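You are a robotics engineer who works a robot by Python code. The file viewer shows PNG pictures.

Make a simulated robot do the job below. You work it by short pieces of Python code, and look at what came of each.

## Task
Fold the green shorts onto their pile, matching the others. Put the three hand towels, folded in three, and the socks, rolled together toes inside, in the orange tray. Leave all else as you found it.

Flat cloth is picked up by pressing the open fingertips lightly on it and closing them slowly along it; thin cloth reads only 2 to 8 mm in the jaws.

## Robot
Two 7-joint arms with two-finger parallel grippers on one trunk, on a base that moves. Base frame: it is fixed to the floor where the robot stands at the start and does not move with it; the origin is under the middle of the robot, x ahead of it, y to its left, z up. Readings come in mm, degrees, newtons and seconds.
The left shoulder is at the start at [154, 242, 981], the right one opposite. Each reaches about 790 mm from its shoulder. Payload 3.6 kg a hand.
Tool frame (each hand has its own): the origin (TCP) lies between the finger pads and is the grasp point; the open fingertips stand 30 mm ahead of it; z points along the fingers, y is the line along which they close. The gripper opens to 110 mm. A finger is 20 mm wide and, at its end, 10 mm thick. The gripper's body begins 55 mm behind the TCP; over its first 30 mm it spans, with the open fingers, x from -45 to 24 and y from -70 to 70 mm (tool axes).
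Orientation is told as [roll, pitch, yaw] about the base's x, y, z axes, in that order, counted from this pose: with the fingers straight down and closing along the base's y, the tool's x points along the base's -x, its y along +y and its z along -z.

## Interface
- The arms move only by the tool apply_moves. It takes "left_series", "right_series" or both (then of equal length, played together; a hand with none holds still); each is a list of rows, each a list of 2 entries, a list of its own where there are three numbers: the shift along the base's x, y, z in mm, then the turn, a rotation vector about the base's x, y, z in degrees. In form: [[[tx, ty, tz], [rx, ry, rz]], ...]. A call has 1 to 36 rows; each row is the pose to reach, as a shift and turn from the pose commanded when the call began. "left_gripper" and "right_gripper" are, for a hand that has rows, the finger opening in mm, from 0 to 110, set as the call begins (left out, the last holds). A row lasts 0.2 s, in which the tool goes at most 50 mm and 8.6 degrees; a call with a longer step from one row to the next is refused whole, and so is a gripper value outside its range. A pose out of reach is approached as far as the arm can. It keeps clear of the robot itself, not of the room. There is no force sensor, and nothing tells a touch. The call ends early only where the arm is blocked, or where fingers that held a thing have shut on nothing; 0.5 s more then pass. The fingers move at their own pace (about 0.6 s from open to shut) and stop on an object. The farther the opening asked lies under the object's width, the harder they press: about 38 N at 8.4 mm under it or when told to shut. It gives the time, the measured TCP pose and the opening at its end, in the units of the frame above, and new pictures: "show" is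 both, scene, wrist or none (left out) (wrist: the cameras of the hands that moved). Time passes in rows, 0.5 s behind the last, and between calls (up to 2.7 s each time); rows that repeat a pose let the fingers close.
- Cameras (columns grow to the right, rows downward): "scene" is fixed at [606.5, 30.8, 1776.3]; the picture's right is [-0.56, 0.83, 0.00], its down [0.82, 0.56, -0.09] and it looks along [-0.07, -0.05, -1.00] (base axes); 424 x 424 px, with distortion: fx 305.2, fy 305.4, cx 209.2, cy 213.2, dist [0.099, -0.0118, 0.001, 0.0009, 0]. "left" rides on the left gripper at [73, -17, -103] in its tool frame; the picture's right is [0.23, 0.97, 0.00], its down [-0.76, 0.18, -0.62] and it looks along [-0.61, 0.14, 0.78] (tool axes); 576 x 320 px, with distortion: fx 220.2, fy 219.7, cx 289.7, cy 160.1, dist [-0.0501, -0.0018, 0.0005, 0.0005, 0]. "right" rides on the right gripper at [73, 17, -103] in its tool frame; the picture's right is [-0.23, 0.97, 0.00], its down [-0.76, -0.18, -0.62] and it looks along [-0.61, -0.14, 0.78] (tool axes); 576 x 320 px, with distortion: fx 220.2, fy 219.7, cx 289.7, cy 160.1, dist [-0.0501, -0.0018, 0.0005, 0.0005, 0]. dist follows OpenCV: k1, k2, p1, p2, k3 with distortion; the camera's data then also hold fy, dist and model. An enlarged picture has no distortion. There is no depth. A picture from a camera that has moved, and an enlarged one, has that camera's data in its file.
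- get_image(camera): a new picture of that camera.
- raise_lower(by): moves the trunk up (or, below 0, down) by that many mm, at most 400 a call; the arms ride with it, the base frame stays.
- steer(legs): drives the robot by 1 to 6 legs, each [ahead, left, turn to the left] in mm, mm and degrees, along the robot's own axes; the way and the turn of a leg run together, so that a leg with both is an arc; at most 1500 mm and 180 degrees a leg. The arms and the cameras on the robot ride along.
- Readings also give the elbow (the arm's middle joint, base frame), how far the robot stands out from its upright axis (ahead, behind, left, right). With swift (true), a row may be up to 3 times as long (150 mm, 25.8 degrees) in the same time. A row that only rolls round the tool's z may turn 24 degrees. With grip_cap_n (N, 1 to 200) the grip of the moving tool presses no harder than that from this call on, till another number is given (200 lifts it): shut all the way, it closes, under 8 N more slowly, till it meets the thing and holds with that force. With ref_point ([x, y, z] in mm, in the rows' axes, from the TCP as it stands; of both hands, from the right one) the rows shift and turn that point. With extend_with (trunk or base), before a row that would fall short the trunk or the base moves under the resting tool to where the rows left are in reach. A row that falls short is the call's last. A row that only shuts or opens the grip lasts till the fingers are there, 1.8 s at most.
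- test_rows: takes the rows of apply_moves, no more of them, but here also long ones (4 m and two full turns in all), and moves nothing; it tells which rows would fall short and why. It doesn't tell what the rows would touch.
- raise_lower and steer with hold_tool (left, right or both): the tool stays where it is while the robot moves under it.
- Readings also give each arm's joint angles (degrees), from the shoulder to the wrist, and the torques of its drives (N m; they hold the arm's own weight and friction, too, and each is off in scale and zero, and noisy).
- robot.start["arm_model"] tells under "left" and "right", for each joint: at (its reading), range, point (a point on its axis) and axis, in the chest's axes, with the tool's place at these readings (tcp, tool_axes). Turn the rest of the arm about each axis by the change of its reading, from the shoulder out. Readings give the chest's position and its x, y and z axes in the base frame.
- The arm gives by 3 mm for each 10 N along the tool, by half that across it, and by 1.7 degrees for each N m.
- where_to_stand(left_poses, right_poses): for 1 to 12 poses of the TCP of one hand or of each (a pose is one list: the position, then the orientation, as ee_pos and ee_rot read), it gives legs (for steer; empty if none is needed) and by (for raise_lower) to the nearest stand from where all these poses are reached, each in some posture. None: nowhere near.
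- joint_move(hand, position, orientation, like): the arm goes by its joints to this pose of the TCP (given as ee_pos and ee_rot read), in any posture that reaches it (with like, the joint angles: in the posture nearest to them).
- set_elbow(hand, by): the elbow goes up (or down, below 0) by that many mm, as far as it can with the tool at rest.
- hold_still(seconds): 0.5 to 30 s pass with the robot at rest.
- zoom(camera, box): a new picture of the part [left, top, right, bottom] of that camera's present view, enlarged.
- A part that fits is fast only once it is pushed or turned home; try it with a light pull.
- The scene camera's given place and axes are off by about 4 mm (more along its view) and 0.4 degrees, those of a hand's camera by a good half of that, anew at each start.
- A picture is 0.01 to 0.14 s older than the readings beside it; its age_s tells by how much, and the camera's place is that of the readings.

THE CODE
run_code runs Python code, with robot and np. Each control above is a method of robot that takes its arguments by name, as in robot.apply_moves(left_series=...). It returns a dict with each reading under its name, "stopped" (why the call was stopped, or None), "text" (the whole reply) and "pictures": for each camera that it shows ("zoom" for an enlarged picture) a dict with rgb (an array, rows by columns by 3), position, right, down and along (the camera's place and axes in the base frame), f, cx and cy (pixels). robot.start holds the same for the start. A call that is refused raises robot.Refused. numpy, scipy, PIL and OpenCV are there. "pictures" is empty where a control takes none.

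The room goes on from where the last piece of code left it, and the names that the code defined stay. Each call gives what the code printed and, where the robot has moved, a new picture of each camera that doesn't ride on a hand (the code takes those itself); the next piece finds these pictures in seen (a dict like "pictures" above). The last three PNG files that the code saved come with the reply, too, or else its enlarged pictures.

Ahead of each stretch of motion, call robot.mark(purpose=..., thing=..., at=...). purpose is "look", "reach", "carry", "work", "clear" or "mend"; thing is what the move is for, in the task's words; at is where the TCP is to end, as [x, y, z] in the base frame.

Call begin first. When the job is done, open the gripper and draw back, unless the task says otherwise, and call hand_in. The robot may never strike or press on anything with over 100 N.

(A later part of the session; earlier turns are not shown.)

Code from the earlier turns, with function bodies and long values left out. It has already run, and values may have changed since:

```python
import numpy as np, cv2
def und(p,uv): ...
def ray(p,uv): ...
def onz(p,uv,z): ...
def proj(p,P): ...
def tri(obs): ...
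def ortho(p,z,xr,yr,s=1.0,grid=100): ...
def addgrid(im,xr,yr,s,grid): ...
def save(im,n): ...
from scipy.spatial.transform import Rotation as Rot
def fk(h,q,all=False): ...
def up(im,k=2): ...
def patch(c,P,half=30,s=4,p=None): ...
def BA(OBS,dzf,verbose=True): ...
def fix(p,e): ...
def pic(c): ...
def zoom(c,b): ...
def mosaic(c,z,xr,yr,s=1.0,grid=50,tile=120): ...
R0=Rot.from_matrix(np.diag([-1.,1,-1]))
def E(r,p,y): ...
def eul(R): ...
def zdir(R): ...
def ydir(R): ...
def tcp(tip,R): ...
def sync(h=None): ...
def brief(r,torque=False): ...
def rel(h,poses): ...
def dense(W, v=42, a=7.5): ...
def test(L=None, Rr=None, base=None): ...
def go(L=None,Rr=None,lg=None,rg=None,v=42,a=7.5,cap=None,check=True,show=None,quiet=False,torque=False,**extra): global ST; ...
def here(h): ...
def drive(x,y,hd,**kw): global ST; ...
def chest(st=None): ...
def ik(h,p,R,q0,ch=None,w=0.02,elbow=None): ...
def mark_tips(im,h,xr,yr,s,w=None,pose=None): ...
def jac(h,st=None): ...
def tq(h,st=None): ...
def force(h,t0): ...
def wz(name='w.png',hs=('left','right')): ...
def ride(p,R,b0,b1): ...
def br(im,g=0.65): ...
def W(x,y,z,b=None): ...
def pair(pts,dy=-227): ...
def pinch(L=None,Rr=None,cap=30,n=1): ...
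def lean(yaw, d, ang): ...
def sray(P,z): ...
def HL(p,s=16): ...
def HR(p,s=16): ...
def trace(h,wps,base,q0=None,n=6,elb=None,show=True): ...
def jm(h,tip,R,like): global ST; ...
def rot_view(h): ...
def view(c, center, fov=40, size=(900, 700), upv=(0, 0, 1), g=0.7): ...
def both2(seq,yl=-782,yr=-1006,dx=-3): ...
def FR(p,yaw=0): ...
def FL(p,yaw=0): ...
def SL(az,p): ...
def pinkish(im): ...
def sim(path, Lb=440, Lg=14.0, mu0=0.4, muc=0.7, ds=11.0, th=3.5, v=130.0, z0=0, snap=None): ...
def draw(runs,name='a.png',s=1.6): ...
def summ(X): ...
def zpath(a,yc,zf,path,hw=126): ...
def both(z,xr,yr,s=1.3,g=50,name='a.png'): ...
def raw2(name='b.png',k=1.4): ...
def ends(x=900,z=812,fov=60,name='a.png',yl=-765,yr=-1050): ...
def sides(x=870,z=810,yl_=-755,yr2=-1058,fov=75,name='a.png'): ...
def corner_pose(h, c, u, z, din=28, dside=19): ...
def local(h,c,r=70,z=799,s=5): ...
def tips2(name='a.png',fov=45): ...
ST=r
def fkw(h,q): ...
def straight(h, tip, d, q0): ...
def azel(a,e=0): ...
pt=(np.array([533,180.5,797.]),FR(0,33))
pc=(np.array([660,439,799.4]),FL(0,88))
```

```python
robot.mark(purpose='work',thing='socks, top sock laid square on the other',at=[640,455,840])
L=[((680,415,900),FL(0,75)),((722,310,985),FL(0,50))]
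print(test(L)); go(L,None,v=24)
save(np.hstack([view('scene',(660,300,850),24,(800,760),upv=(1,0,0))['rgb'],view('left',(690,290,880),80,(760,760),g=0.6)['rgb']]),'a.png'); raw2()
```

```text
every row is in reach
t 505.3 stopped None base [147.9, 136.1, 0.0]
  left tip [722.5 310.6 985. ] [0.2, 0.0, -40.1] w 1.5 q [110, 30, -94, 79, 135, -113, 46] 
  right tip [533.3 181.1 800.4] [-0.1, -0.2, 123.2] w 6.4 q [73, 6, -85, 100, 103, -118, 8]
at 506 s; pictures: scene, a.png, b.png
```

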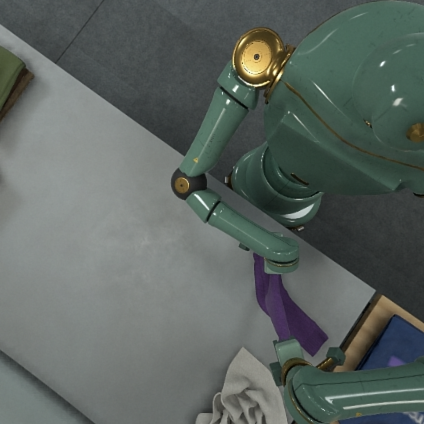

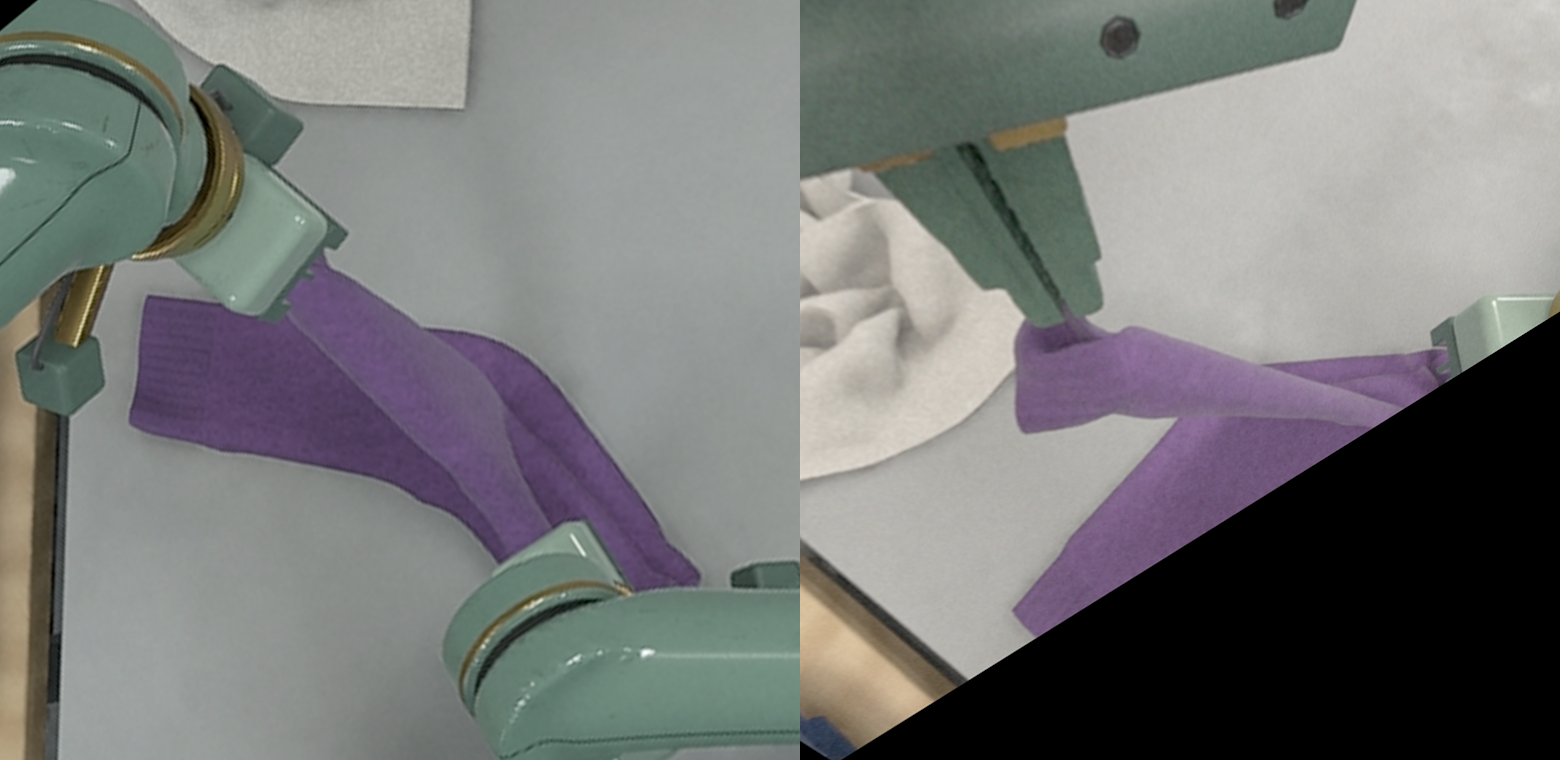

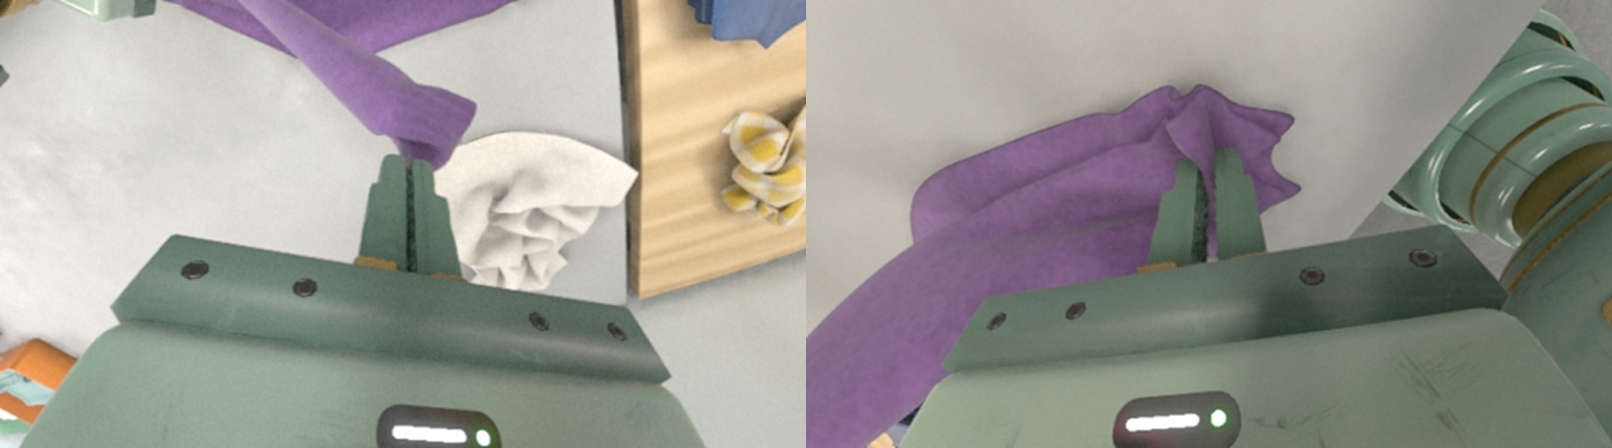

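```python
L=[((715,340,965),FL(0,55)),((675,420,895),FL(0,70)),((632,458,815),FL(0,80))]
go(L,None,v=22)
go([((632,458,817),FL(0,80)),((632,458,822),FL(0,80)),((640,445,880),FL(0,80))],None,lg=40,v=35)
save(np.hstack([local('left',(650,430),75,804,5),mosaic('scene',801,(440,815),(100,520),2,50)]),'a.png')
save(view('left',(645,440,803),45,(900,700),g=0.6)['rgb'],'b.png')
```

```text
t 509.0 stopped None base [147.9, 136.1, 0.0]
  left tip [632.3 458.5 815.1] [0.1, 0.0, -10.2] w 1.5 q [94, 59, -101, 102, 109, -88, 60] 
  right tip [533.3 180.9 800.4] [-0.1, -0.1, 123.2] w 6.4 q [73, 6, -85, 100, 103, -118, 8] 
t 510.3 stopped None base [147.9, 136.1, 0.0]
  left tip [640.  445.8 880.2] [0.1, -0.1, -10.2] w 39.6 q [102, 58, -100, 104, 118, -98, 66] 
  right tip [533.3 181.  800.4] [-0.1, -0.1, 123.2] w 6.4 q [73, 6, -85, 100, 103, -118, 8]
at 510 s; pictures: scene, a.png, b.png
```

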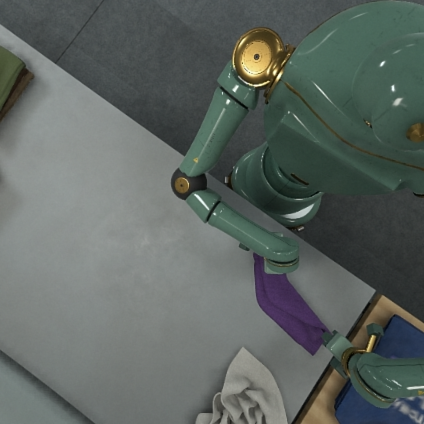

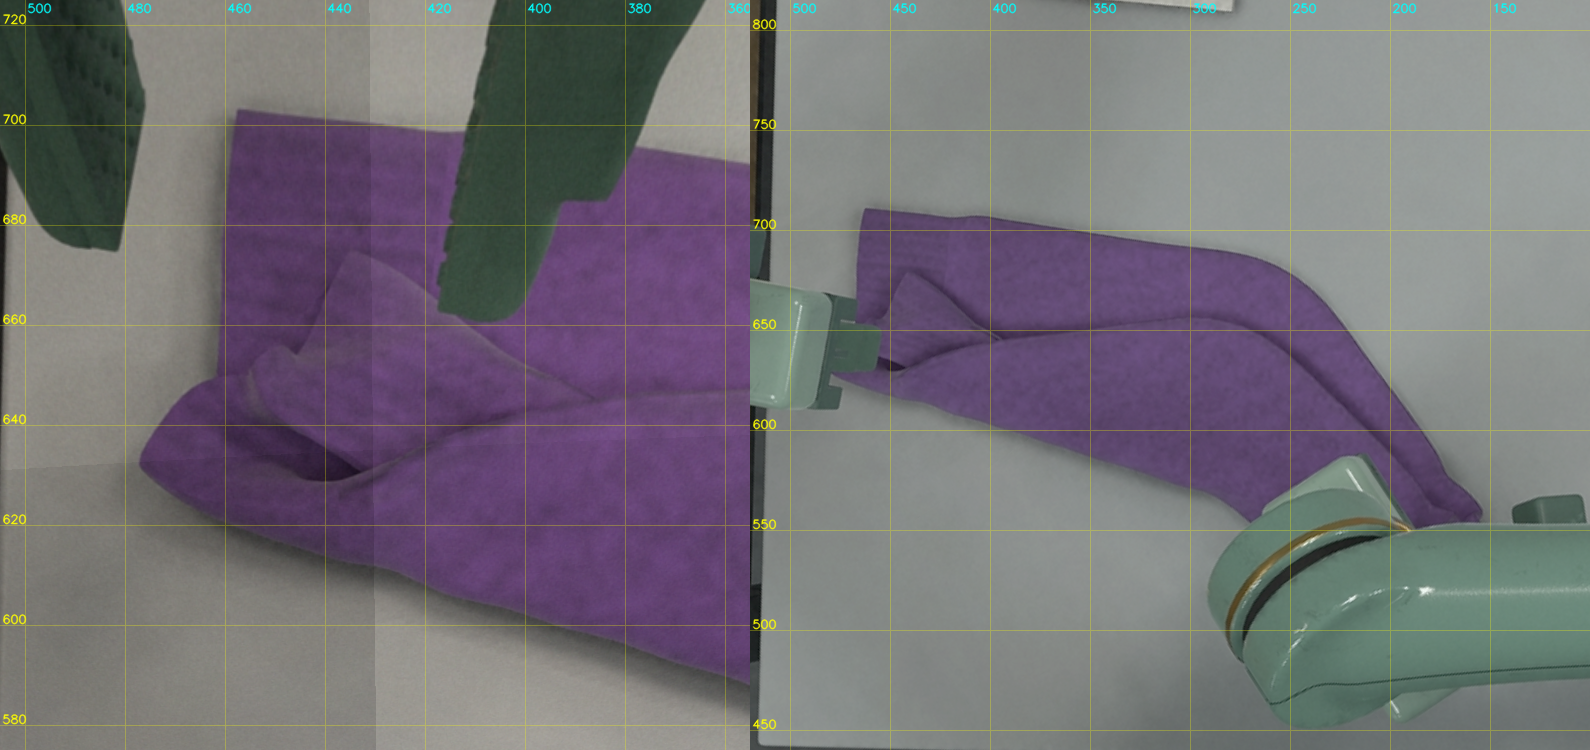

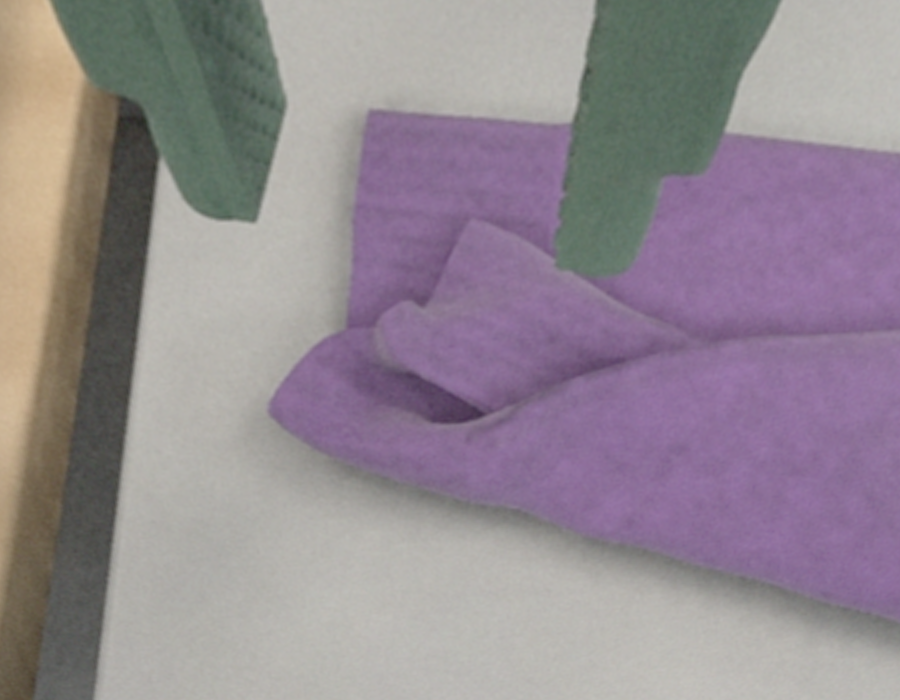

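```python
pc=(np.array([633,470,798.8]),FL(0,10))
L=[((635,466,840),FL(0,25)),((633,470,822),pc[1]),pc+(13,)]
print(test(L)); go(L,None,lg=30,v=28,a=8.3)
pinch(pc,None); assert ST['left_width']>1
go([((632,465,850),FL(0,10)),((624,450,908),FL(0,5))],None,v=22)
save(np.hstack([view('scene',(640,380,830),20,(800,760),upv=(1,0,0))['rgb'],view('left',(630,420,840),70,(760,760),g=0.6)['rgb']]),'a.png')
```

```text
every row is in reach
t 512.9 stopped None base [147.9, 136.1, 0.0]
  left tip [633.5 470.1 798.8] [0.1, -0.1, -79.9] w 31.6 q [86, 60, -93, 100, 106, -90, -12] 
  right tip [533.3 180.9 800.4] [-0.1, -0.1, 123.2] w 6.4 q [73, 6, -85, 100, 103, -118, 8] 
t 514.9 stopped None base [147.9, 136.1, 0.0]
  left tip [633.3 470.9 798.9] [0.2, -0.2, -79.9] w 5.3 q [86, 60, -93, 100, 106, -90, -12] 
  right tip [533.3 180.9 800.4] [-0.1, -0.1, 123.2] w 6.4 q [73, 6, -85, 100, 103, -118, 8] 
t 515.3 stopped None base [147.9, 136.1, 0.0]
  left tip [632.6 470.4 798.7] [0.2, -0.2, -79.8] w 3.8 q [86, 60, -93, 100, 106, -90, -12] 
  right tip [533.3 180.9 800.4] [-0.1, -0.1, 123.2] w 6.4 q [73, 6, -85, 100, 103, -118, 8] 
t 517.0 stopped None base [147.9, 136.1, 0.0]
  left tip [624.7 450.5 908.6] [-0.1, -0.1, -84.9] w 3.8 q [99, 61, -91, 108, 123, -107, -5] 
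  right tip [533.3 181.  800.4] [-0.1, -0.1, 123.2] w 6.4 q [73, 6, -85, 100, 103, -118, 8]
at 518 s; pictures: scene, a.png
```

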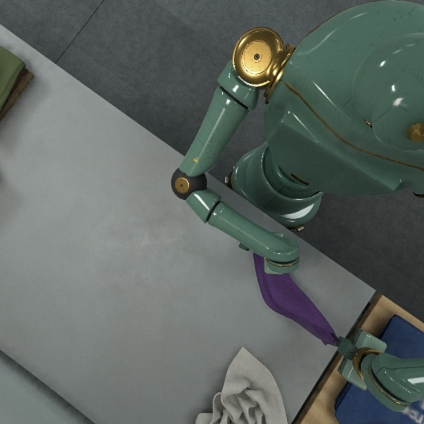

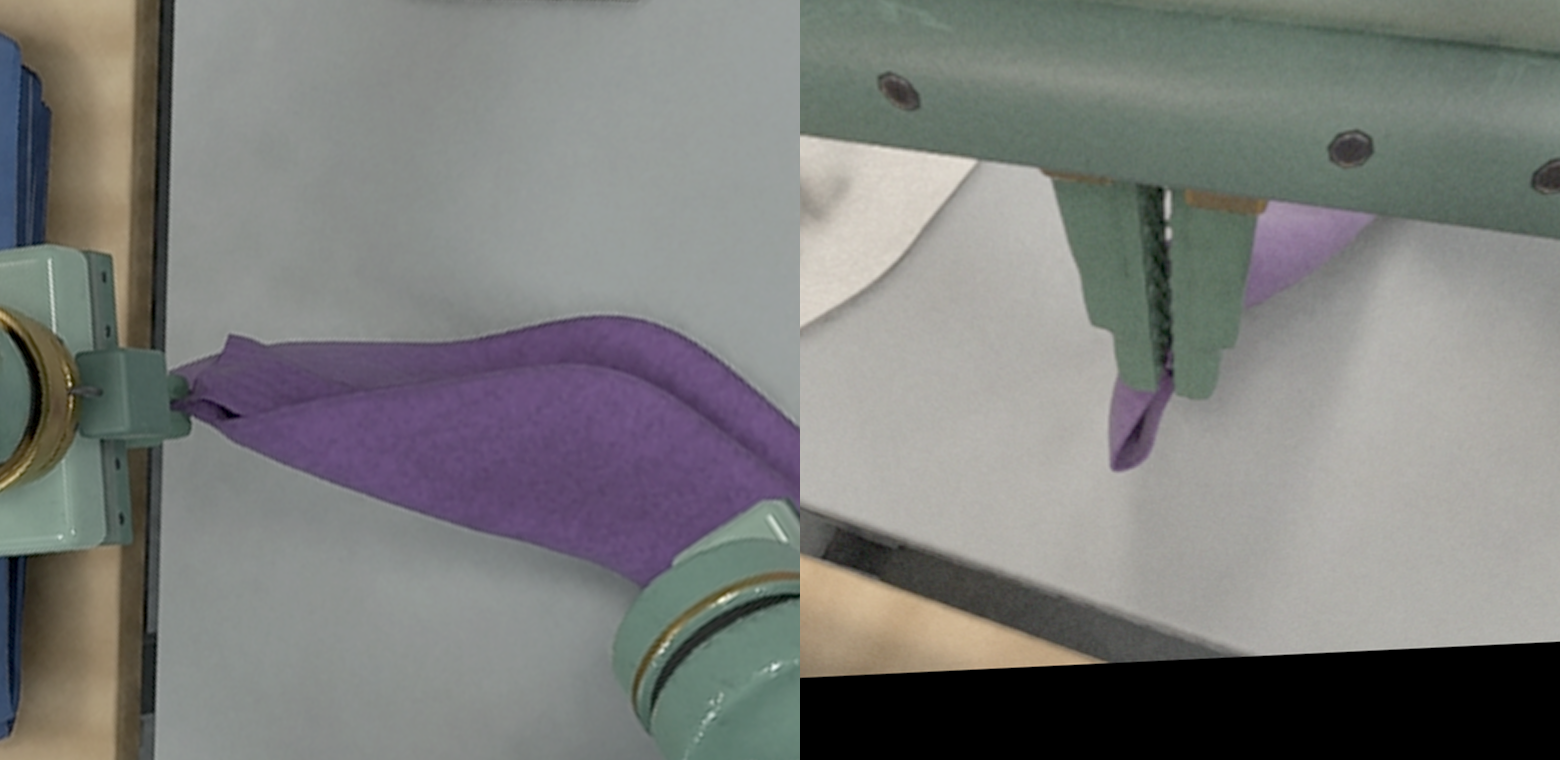

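```python
robot.mark(purpose='mend',thing='socks, top cuff',at=[633,470,835])
go([((690,452,892),FL(0,5)),((668,463,850),FL(0,8)),((634,470,808),FL(0,10))],None,v=20)
go([((634,470,810),FL(0,10)),((634,470,815),FL(0,10)),((636,462,872),FL(0,10))],None,lg=36,v=35)
save(np.hstack([local('left',(650,440),75,803,5),mosaic('scene',801,(440,815),(100,520),2,50)]),'a.png')
save(view('left',(645,450,803),45,(900,700),g=0.6)['rgb'],'b.png')
```

```text
t 520.5 stopped None base [147.9, 136.1, 0.0]
  left tip [634.1 471.1 808.6] [0.1, 0.1, -79.8] w 3.8 q [87, 60, -93, 101, 107, -92, -11] 
  right tip [533.3 181.  800.4] [-0.1, -0.1, 123.2] w 6.4 q [73, 6, -85, 100, 103, -118, 8] 
t 521.7 stopped None base [147.9, 136.1, 0.0]
  left tip [636.2 462.4 872.3] [0.2, 0.1, -79.8] w 35.8 q [95, 61, -91, 104, 117, -102, -5] 
  right tip [533.3 181.  800.4] [-0.1, -0.1, 123.2] w 6.4 q [73, 6, -85, 100, 103, -118, 8]
at 522 s; pictures: scene, a.png, b.png
```

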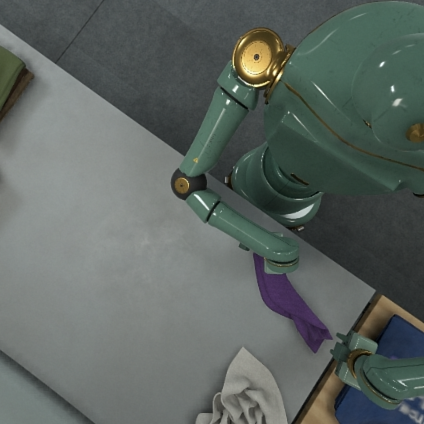

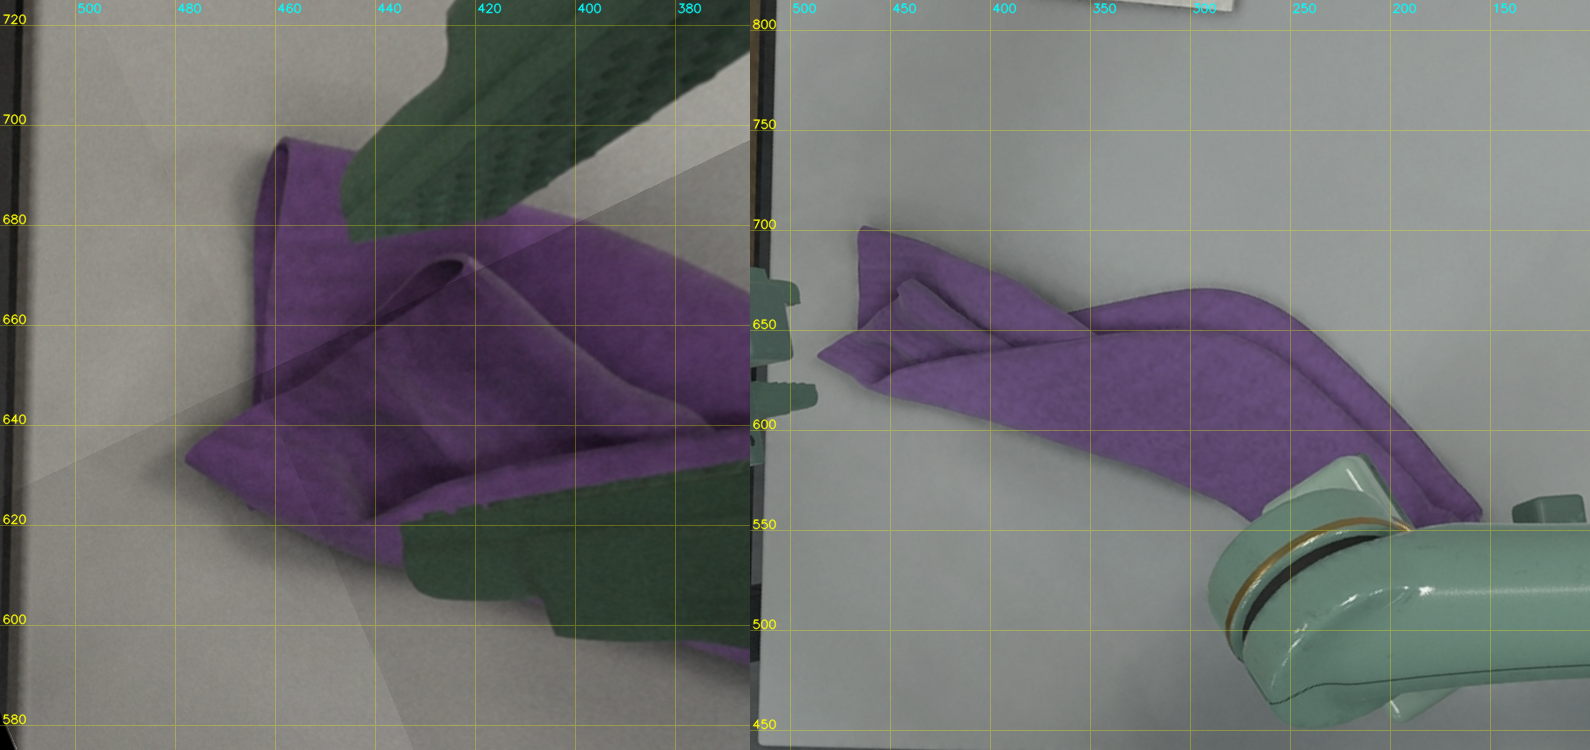

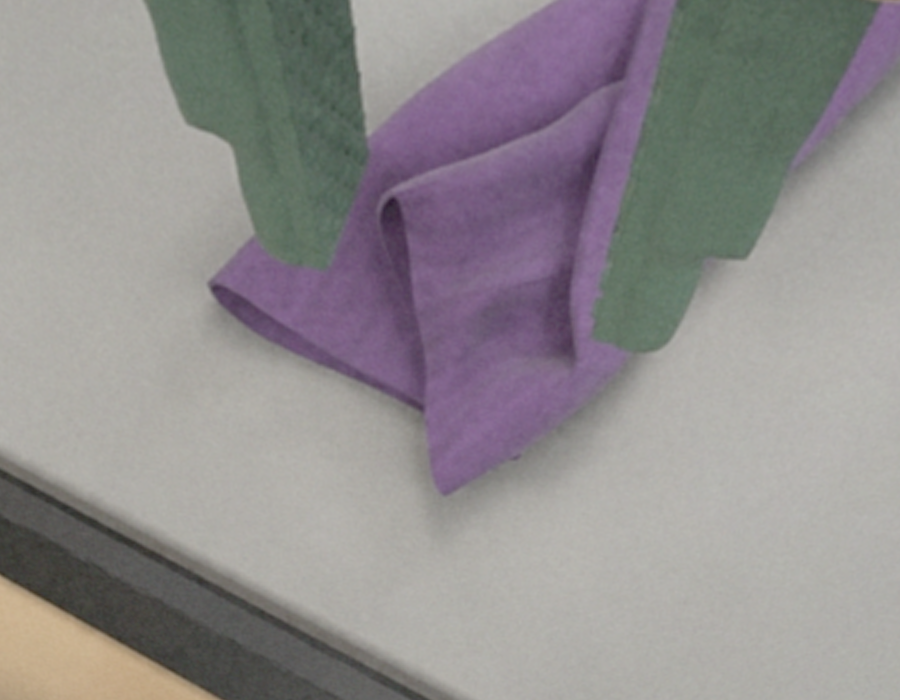

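```python
def rollang(Rm):
    # angle of the tool's x from 'up', about the tool's z
    z=Rm[:,2]; upv=np.array([0,0,1.])-z[2]*z; upv/=np.linalg.norm(upv); return np.degrees(np.arctan2(np.cross(upv,Rm[:,0])@z,upv@Rm[:,0]))
for tip,az,el in(((610,275,930),-35,-6),((620,290,940),-35,-6),((640,300,950),-32,-6),((650,280,960),-35,-4),((680,290,1000),-35,-4),((700,300,1050),-35,-4)):
    x=straight('left',np.array(tip),azel(az,el),[20,45,-50,100]); t,Rm,pts=fkw('left',np.r_[x,0,0,0])
    print(x.round(1),t.round(),'az',np.degrees(np.arctan2(Rm[1,2],Rm[0,2])).round(1),'el',np.degrees(np.arcsin(Rm[2,2])).round(1),'elbow',pts[3].round(),'roll0',rollang(Rm).round())
print(ST['left_joint angles'])
```

```text
[-25.1  58.9   3.  134.1] [584. 374. 925.] az -35.2 el -5.8 elbow [160. 647. 997.] roll0 -133.0
[-21.8  62.2   3.1 132.2] [602. 384. 936.] az -35.2 el -5.9 elbow [ 177.  655. 1006.] roll0 -129.0
[-21.9  63.7   6.8 129.8] [621. 412. 945.] az -32.2 el -5.8 elbow [ 182.  660. 1014.] roll0 -125.0
[ -6.4  64.9  -6.2 126.7] [645. 388. 955.] az -35.2 el -3.8 elbow [ 218.  660. 1006.] roll0 -124.0
[ 14.5  72.6 -19.8 121. ] [693. 403. 997.] az -35.3 el -3.9 elbow [ 264.  674. 1042.] roll0 -113.0
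[ 46.1  78.8 -45.3 117.8] [ 723.  412. 1048.] az -35.3 el -3.9 elbow [ 293.  681. 1089.] roll0 -102.0
[94.6, 60.8, -91.3, 104.1, 116.7, -101.6, -4.8]
at 522 s; pictures: none, as the robot has not moved
```

```python
xA=straight('left',np.array((720,140,1085)),azel(-55,-5),[90,50,-85,105]); tA,RmA,pts=fkw('left',np.r_[xA,0,0,0]); r0=rollang(RmA)
print(xA.round(1),tA.round(),RmA[:,2].round(3),pts[3].round(),r0)
dA=RmA[:,2]; wait=tA+np.r_[dA[:2],0]*120+[0,0,22]; print(wait)
robot.mark(purpose='carry',thing='socks, toes to the winding hand',at=[float(v) for v in (tA+[0,0,45]).round()])
L=[((620,440,940),FL(0,10)),((620,420,1000),E(-10,0,0)*FL(0,10)),((620,400,1060),E(-30,0,0)*FL(0,15))]
Rr=[((585,215,890),FR(-5,35)),((670,215,1010),FR(-15,35)),(wait,FR(-25,35))]
print(test(L,Rr)); go(L,Rr,lg=64,v=30)
raw2()
```

```text
[ 98.   47.3 -93.5 102.5] [ 776.  190. 1085.] [ 0.569 -0.818 -0.087] [ 463.  589. 1130.] -93.02248606406924
[ 843.75540517   92.14452839 1106.72364655]
every row is in reach
t 525.7 stopped None base [147.9, 136.1, 0.0]
  left tip [ 620.8  400.7 1060.1] [-8.4, -28.8, -72.8] w 63.8 q [110, 66, -82, 102, 154, -104, -3] 
  right tip [ 844.1   92.  1105.4] [-25.1, 0.0, 124.8] w 5.9 q [103, 2, -50, 45, 99, -116, -50]
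at 526 s; pictures: scene, b.png
```

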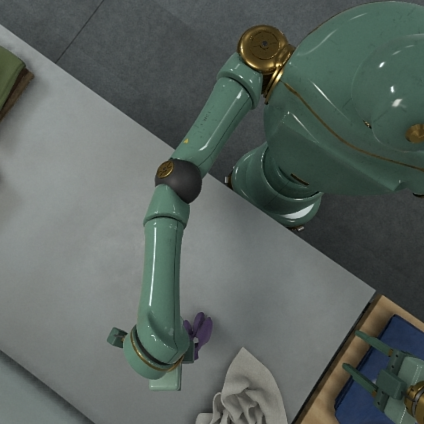

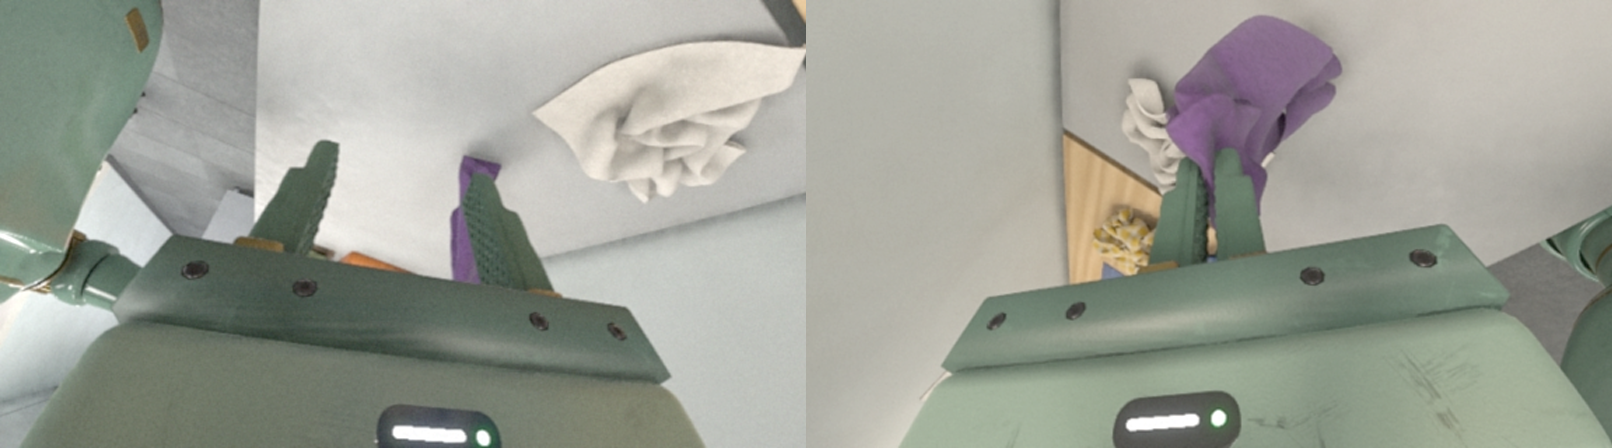

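```python
def pose_of(h,q):
    t,Rm,_=fkw(h,q); return t,Rot.from_matrix(Rm)*R0.inv()
t_,R_=pose_of('left',ST['left_joint angles']); print('model check',(t_-here('left')[0]).round(1),np.degrees((R_*here('left')[1].inv()).magnitude()).round(2))
q0=np.r_[xA,160,0,107]; t_,R_=pose_of('left',q0); print(t_.round(),R_.as_euler('xyz',degrees=True).round(1))
robot.mark(purpose='reach',thing='socks, toes',at=[float(v) for v in tcp(t_,R_).round()])
jm('left',t_,R_,q0); print(ST['left_joint angles'])
vl=view('left',here('right')[0]+[0,0,-90],75,(800,800),g=0.6); vr=view('right',here('right')[0]+[0,0,-40],75,(700,800),g=0.6); save(np.hstack([vl['rgb'],vr['rgb']]),'a.png'); raw2()
```

```text
model check [0.  0.4 0.5] 0.12
[ 776.  190. 1084.] [  0.5  85.  125.3]
t 528.6 stopped None base [147.9, 136.1, 0.0]
  left tip [ 775.9  190.6 1083.6] [3.4, 85.1, 128.4] w 63.8 q [98, 48, -94, 103, 162, 1, 105] 
  right tip [ 844.    92.1 1105.4] [-25.1, 0.0, 124.8] w 5.9 q [104, 2, -50, 46, 99, -116, -50] 
[98.2, 47.5, -93.7, 103.0, 161.9, 0.6, 105.2]
at 529 s; pictures: scene, a.png, b.png
```

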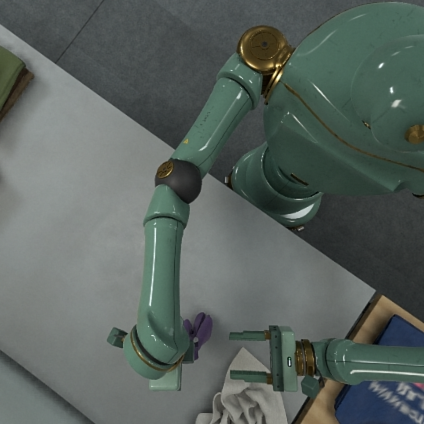

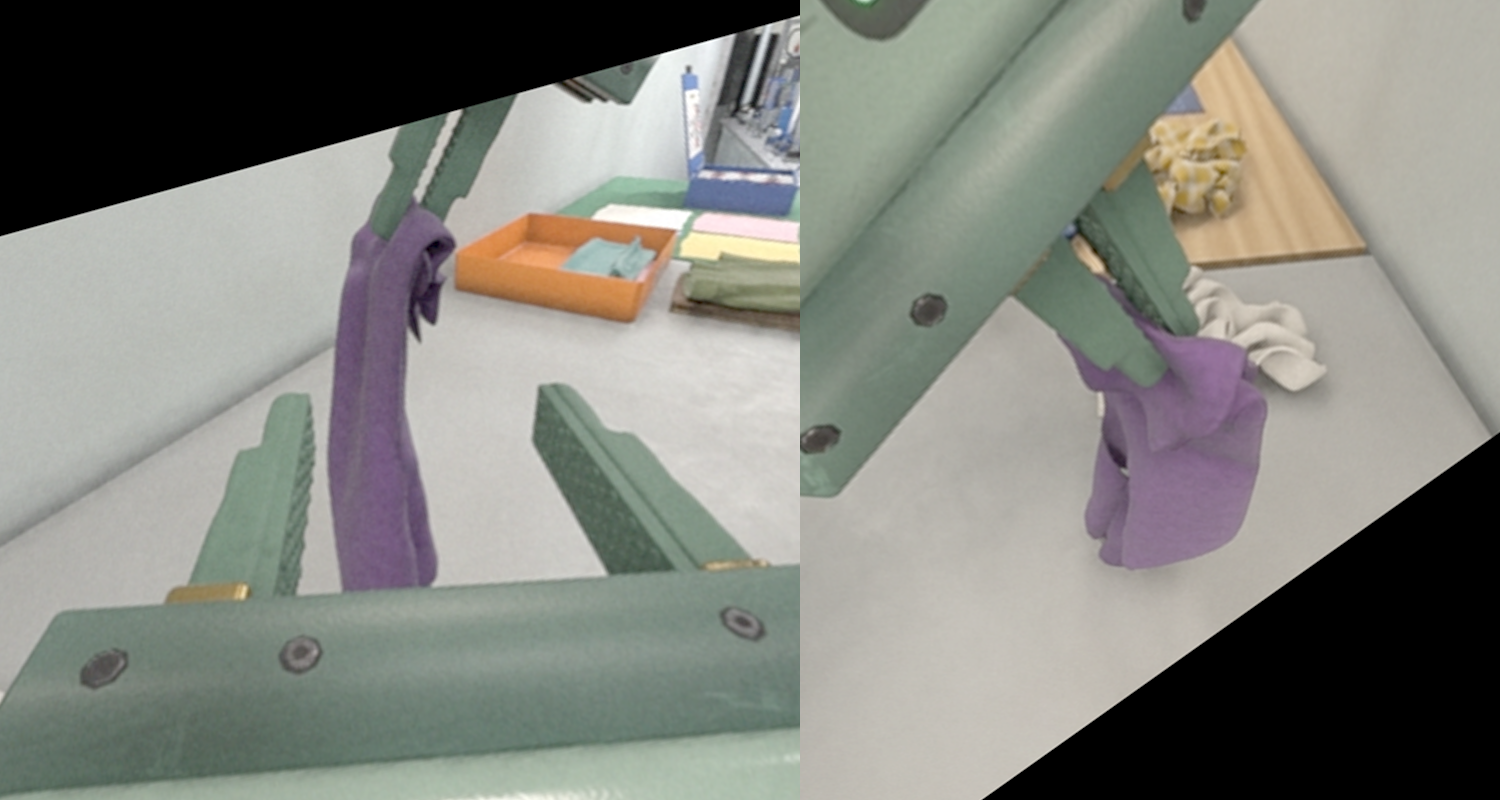

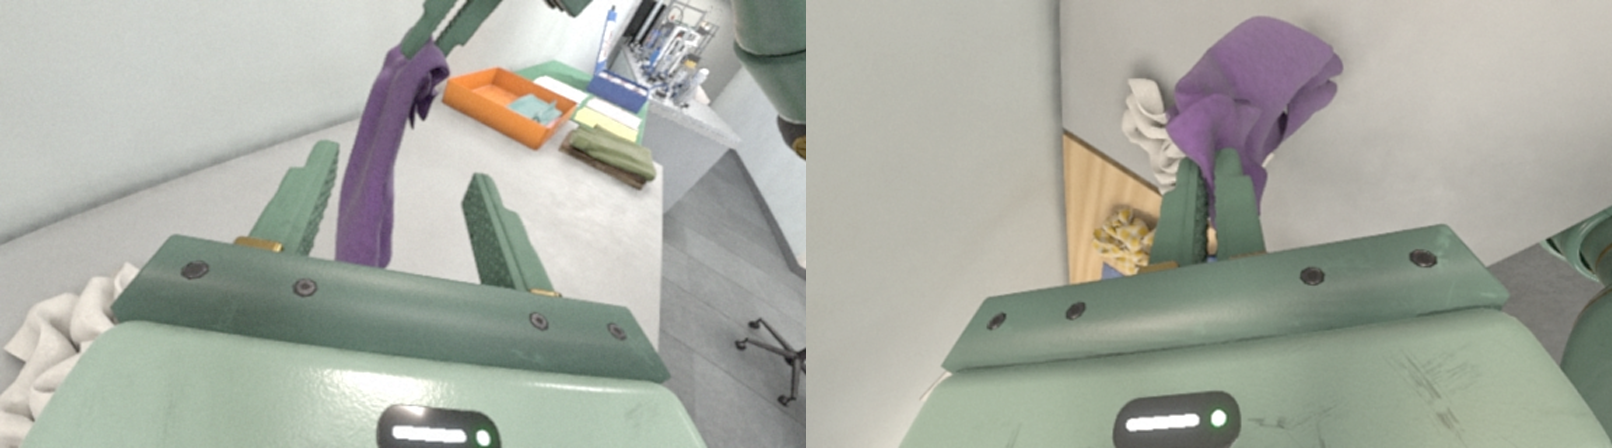

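```python
tA=here('left')[0].copy(); dh=np.r_[dA[:2],0]/np.linalg.norm(dA[:2]); lat=np.array([-dh[1],dh[0],0]); print(lat)  # lat: far side
tB=tA-5*dh-5*lat+[0,0,24]
t=test(None,[(tB+40*dh,FR(-25,35)),(tB,FR(-25,35))]); print(t)
if 'every' in t:
    go(None,[(tB+40*dh,FR(-25,35)),(tB,FR(-25,35),14)],v=24)
    vl=view('left',tA+[0,0,0],65,(800,800),g=0.6); vr=view('right',tA+[0,0,-10],65,(700,800),g=0.6); save(np.hstack([vl['rgb'],vr['rgb']]),'a.png')
    save(view('scene',tA+[0,0,0],16,(700,700),upv=(1,0,0))['rgb'],'b.png')
```

```text
[0.82111687 0.57076009 0.        ]
every row is in reach
t 530.3 stopped None base [147.9, 136.1, 0.0]
  left tip [ 775.7  190.9 1083.8] [0.5, 85.1, 125.5] w 63.8 q [98, 48, -94, 103, 162, 1, 105] 
  right tip [ 769.   191.8 1107.2] [-24.9, 0.0, 125.0] w 5.9 q [102, -2, -56, 62, 104, -121, -27]
at 532 s; pictures: scene, a.png, b.png
```

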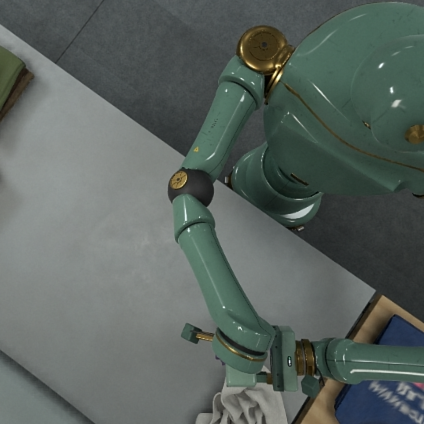

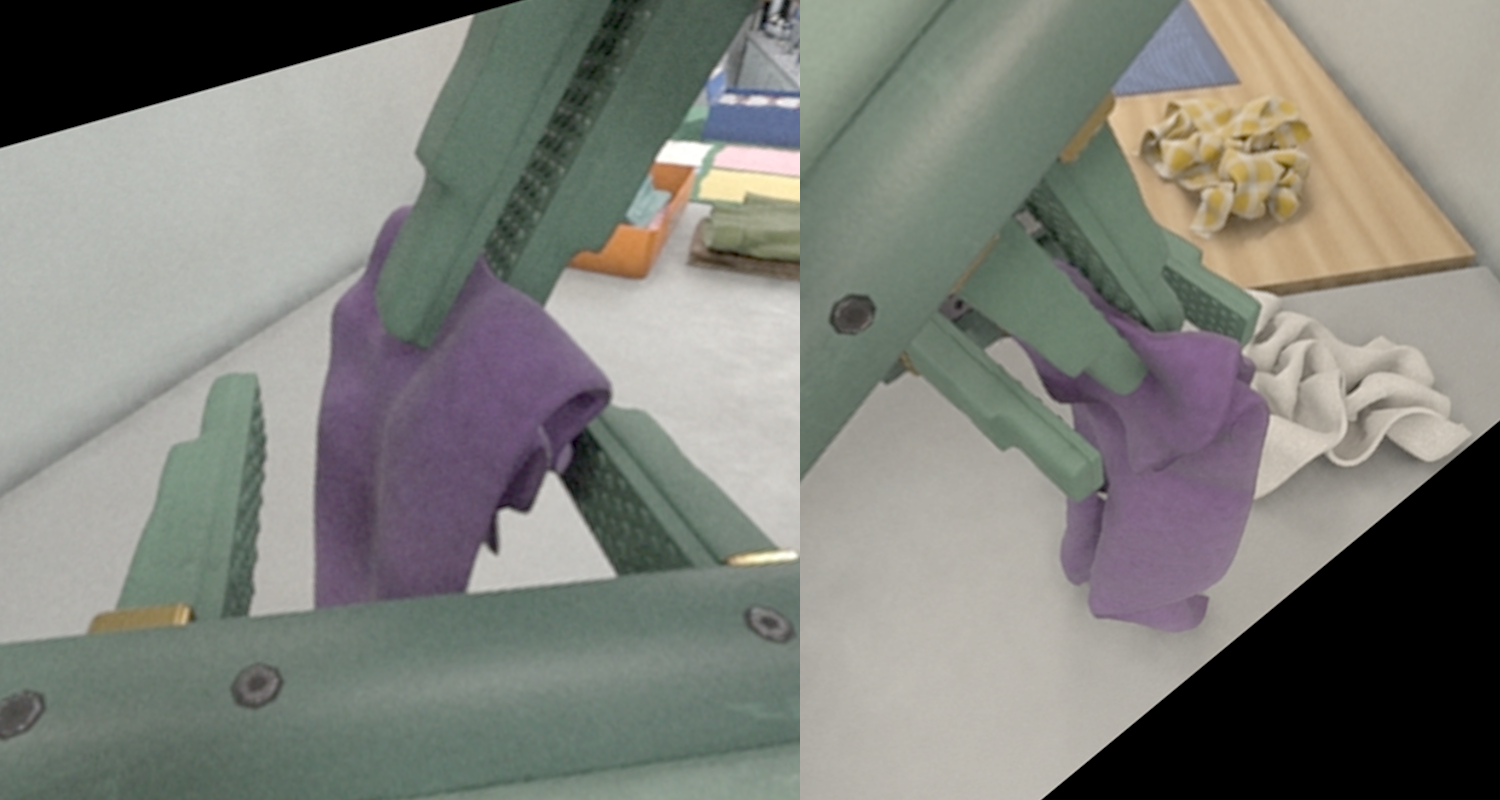

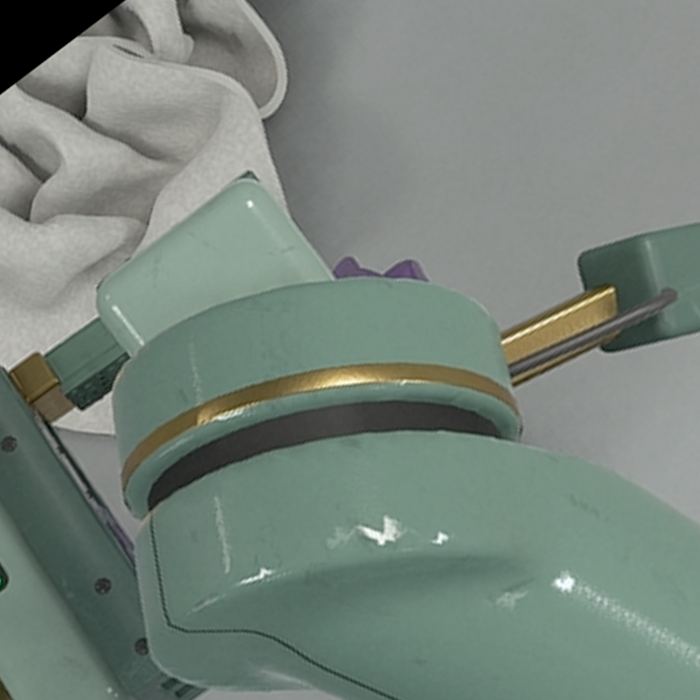

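```python
def tipcorners(h):
    t,R=here(h); M=(R*R0).as_matrix(); w=ST[h+'_width']
    return np.array([t+M[:,0]*sx*10+M[:,1]*sy*(w/2+k) for sy in(-1,1) for k in(0,9) for sx in(-1,1)])
ims=[]
for v_ in(vl,vr):
    im=v_['rgb'].copy()
    for h,c in(('left',(255,0,0)),('right',(0,0,255))):
        for q in proj(v_,tipcorners(h)): cv2.circle(im,(int(q[0]),int(q[1])),4,c,-1)
    ims.append(im)
save(np.hstack(ims),'a.png')
```

```text
at 532 s; pictures: a.png
```

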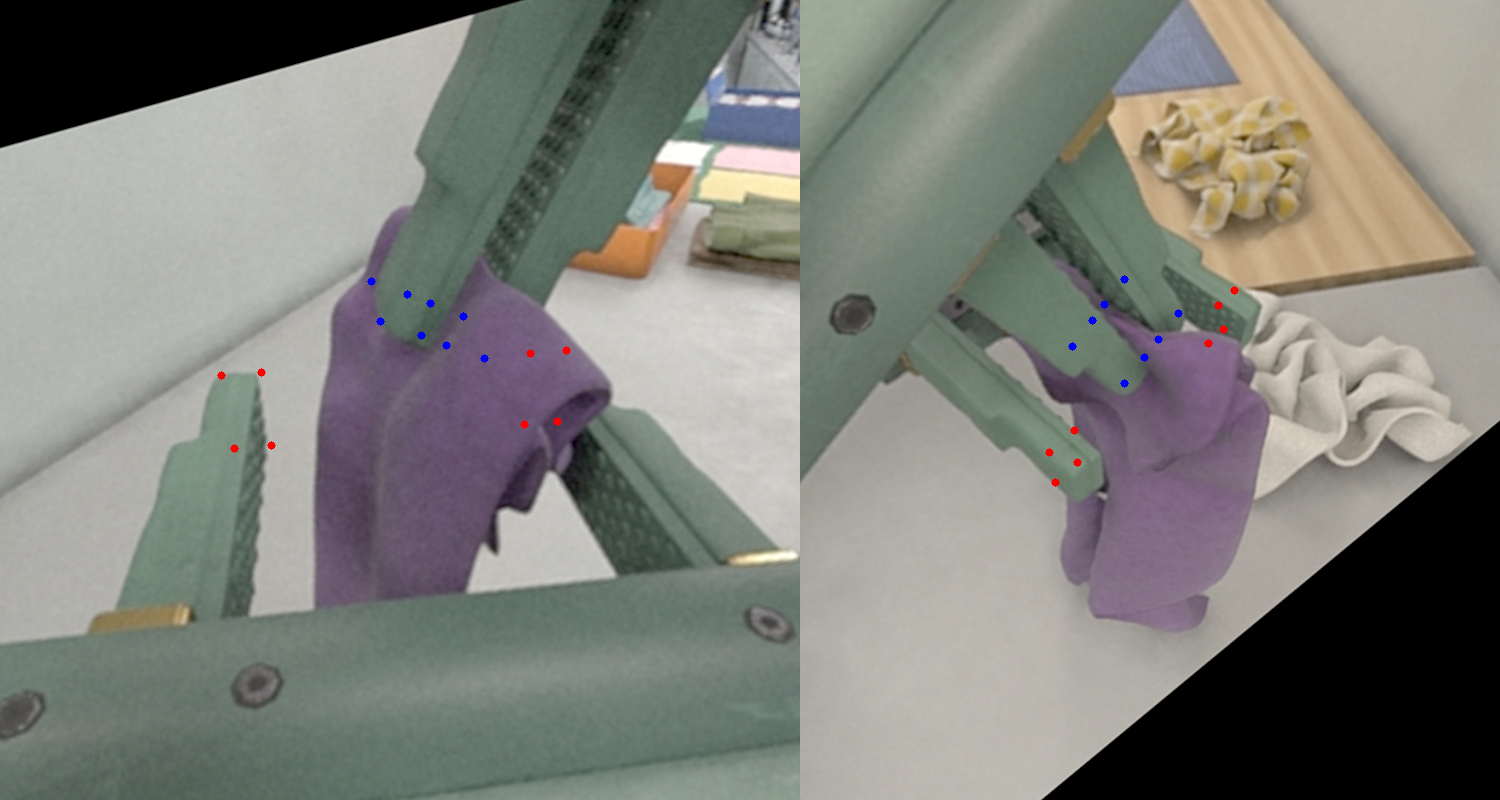

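```python
cur=here('left')
go([cur]*2,None,lg=0,cap=30,check=False)
print(ST['left_joint angles'])
assert ST['left_width']>2.5
robot.mark(purpose='clear',thing='socks, toes handed over',at=[750,40,1130])
Rw=E(0,0,-8)*E(42,0,0)*FR(0,0)
W_=[(tB,FR(-25,35)),(tB+[-5,-4,14],FR(-25,35)),(tB+[-8,-25,50],FR(-22,32)),((765,55,1100),Rw)]
print(test(None,W_)); go(None,W_,rg=34,v=36)
def wviews(name='a.png'):
    c=here('left')[0]+[0,0,-50]
    save(np.hstack([view('right',c,60,(700,800),g=0.6)['rgb'],view('scene',c+[0,0,40],17,(800,800),upv=(1,0,0),g=0.6)['rgb']]),name)
wviews()
```

```text
t 533.6 stopped None base [147.9, 136.1, 0.0]
  left tip [ 774.4  189.4 1083.5] [0.2, 84.9, 124.7] w 7.0 q [98, 48, -94, 103, 162, 0, 105] 
  right tip [ 770.4  192.2 1106.9] [-25.2, 0.0, 124.9] w 6.0 q [102, -2, -56, 62, 104, -120, -27] 
[98.4, 47.5, -93.8, 103.0, 161.9, 0.0, 105.2]
every row is in reach
t 536.9 stopped None base [147.9, 136.1, 0.0]
  left tip [ 775.9  190.6 1083.8] [2.1, 84.9, 126.8] w 6.9 q [98, 47, -94, 103, 162, 0, 105] 
  right tip [ 765.5   54.8 1099.6] [0.0, -41.9, 81.7] w 34.0 q [90, 23, -43, 70, 129, -114, 0]
at 538 s; pictures: scene, a.png
```

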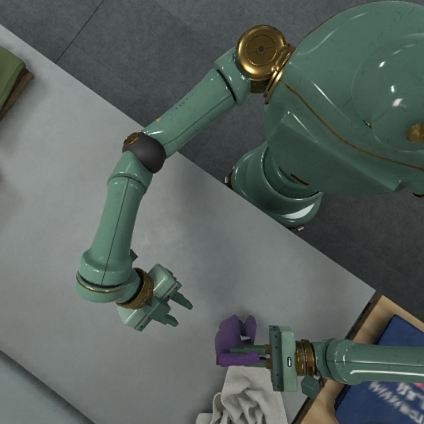

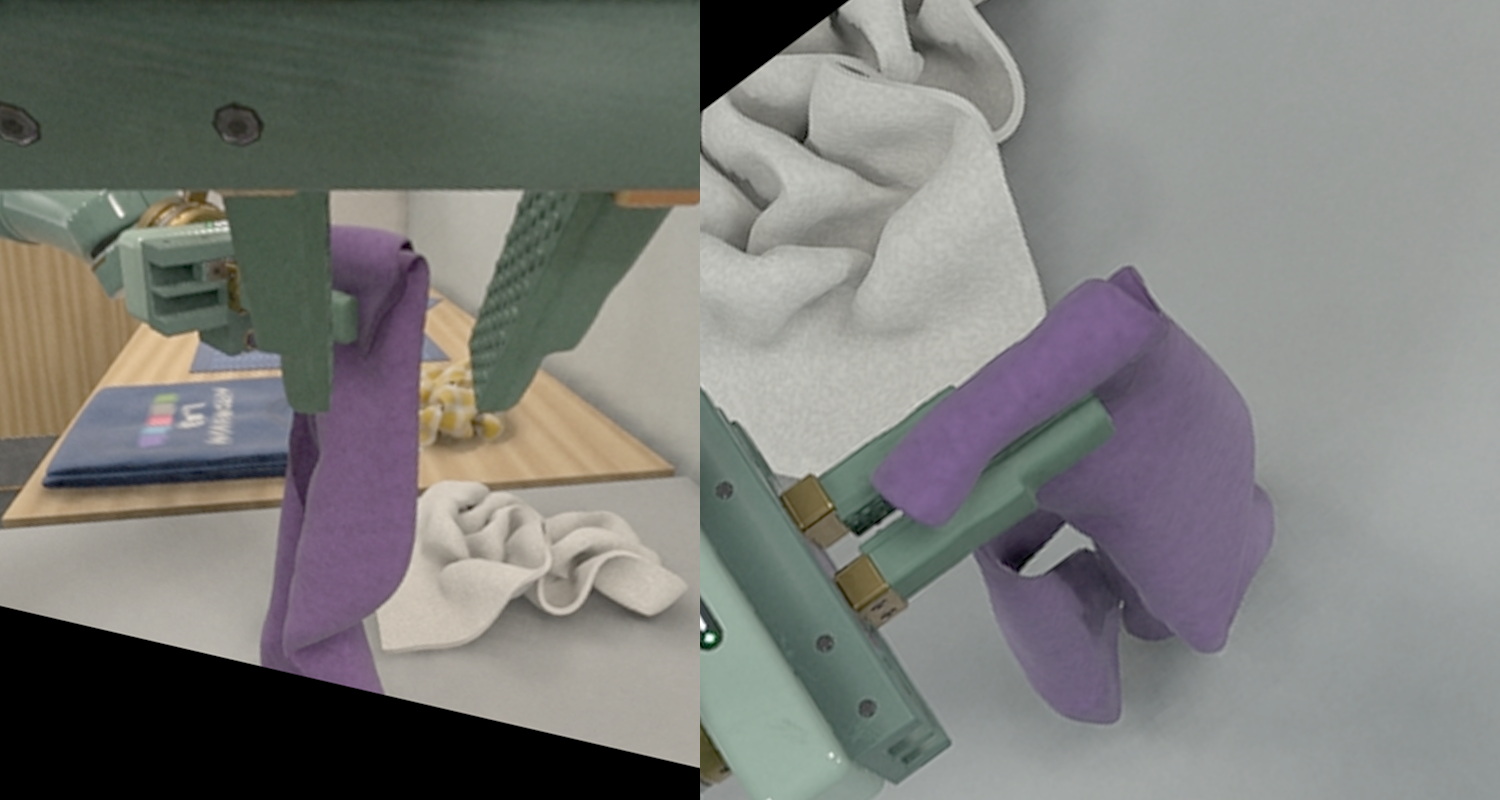

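```python
robot.mark(purpose='work',thing='socks, rolled from the toes',at=[float(v) for v in tcp(*here('left')).round()])
def wind(q5,q7,x=None):
    q=np.r_[xA if x is None else x,q5,0,q7]; t_,R_=pose_of('left',q); jm('left',t_,R_,q); print(ST['stopped'],ST['left_joint angles'])
wind(160,-165)
wviews()
```

```text
Traceback (most recent call last):
  File "code191", line 4, in <module>
    wind(160,-165)
    ~~~~^^^^^^^^^^
  File "code191", line 3, in wind
    q=np.r_[xA if x is None else x,q5,0,q7]; t_,R_=pose_of('left',q); jm('left',t_,R_,q); print(ST['stopped'],ST['left_joint angles'])
                                                                      ~~^^^^^^^^^^^^^^^^
  File "code63", line 5, in jm
    r=robot.joint_move(hand=h,position=tcp(tip,R).tolist(),orientation=R.as_euler('xyz',degrees=True).tolist(),like=[float(v) for v in like]); ST=r; sync(h); brief(r)
Refused: it found no way there; nothing moved
at 538 s; pictures: scene
```

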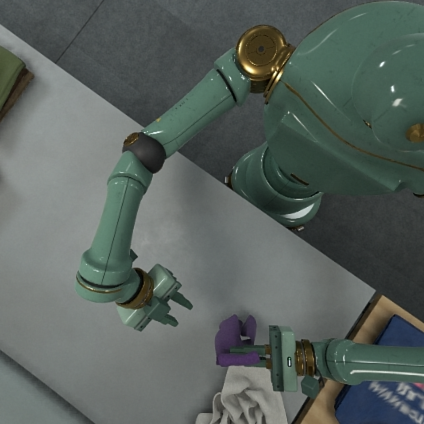

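```python
zA=zdir(here('left')[1]); print(zA)
for tot in(260,400,590):
    n=int(np.ceil(tot/20)); rows=[[[0,0,0],(zA*tot*(i+1)/n).tolist()] for i in range(n)]
    try: print(tot,robot.test_rows(left_series=rows)['text'])
    except Exception as e: print(tot,e)
print({k:v for k,v in ST.items() if 'allow' in k})
```

```text
[ 0.57131032 -0.81629292 -0.08526657]
260 every row is in reach
400 every row is in reach
590 -401.3440181410253 is not a number from -400 to 400
{"right joints allow a turn about the tool's z of": [200.0, -200.0]}
at 538 s; pictures: scene
```

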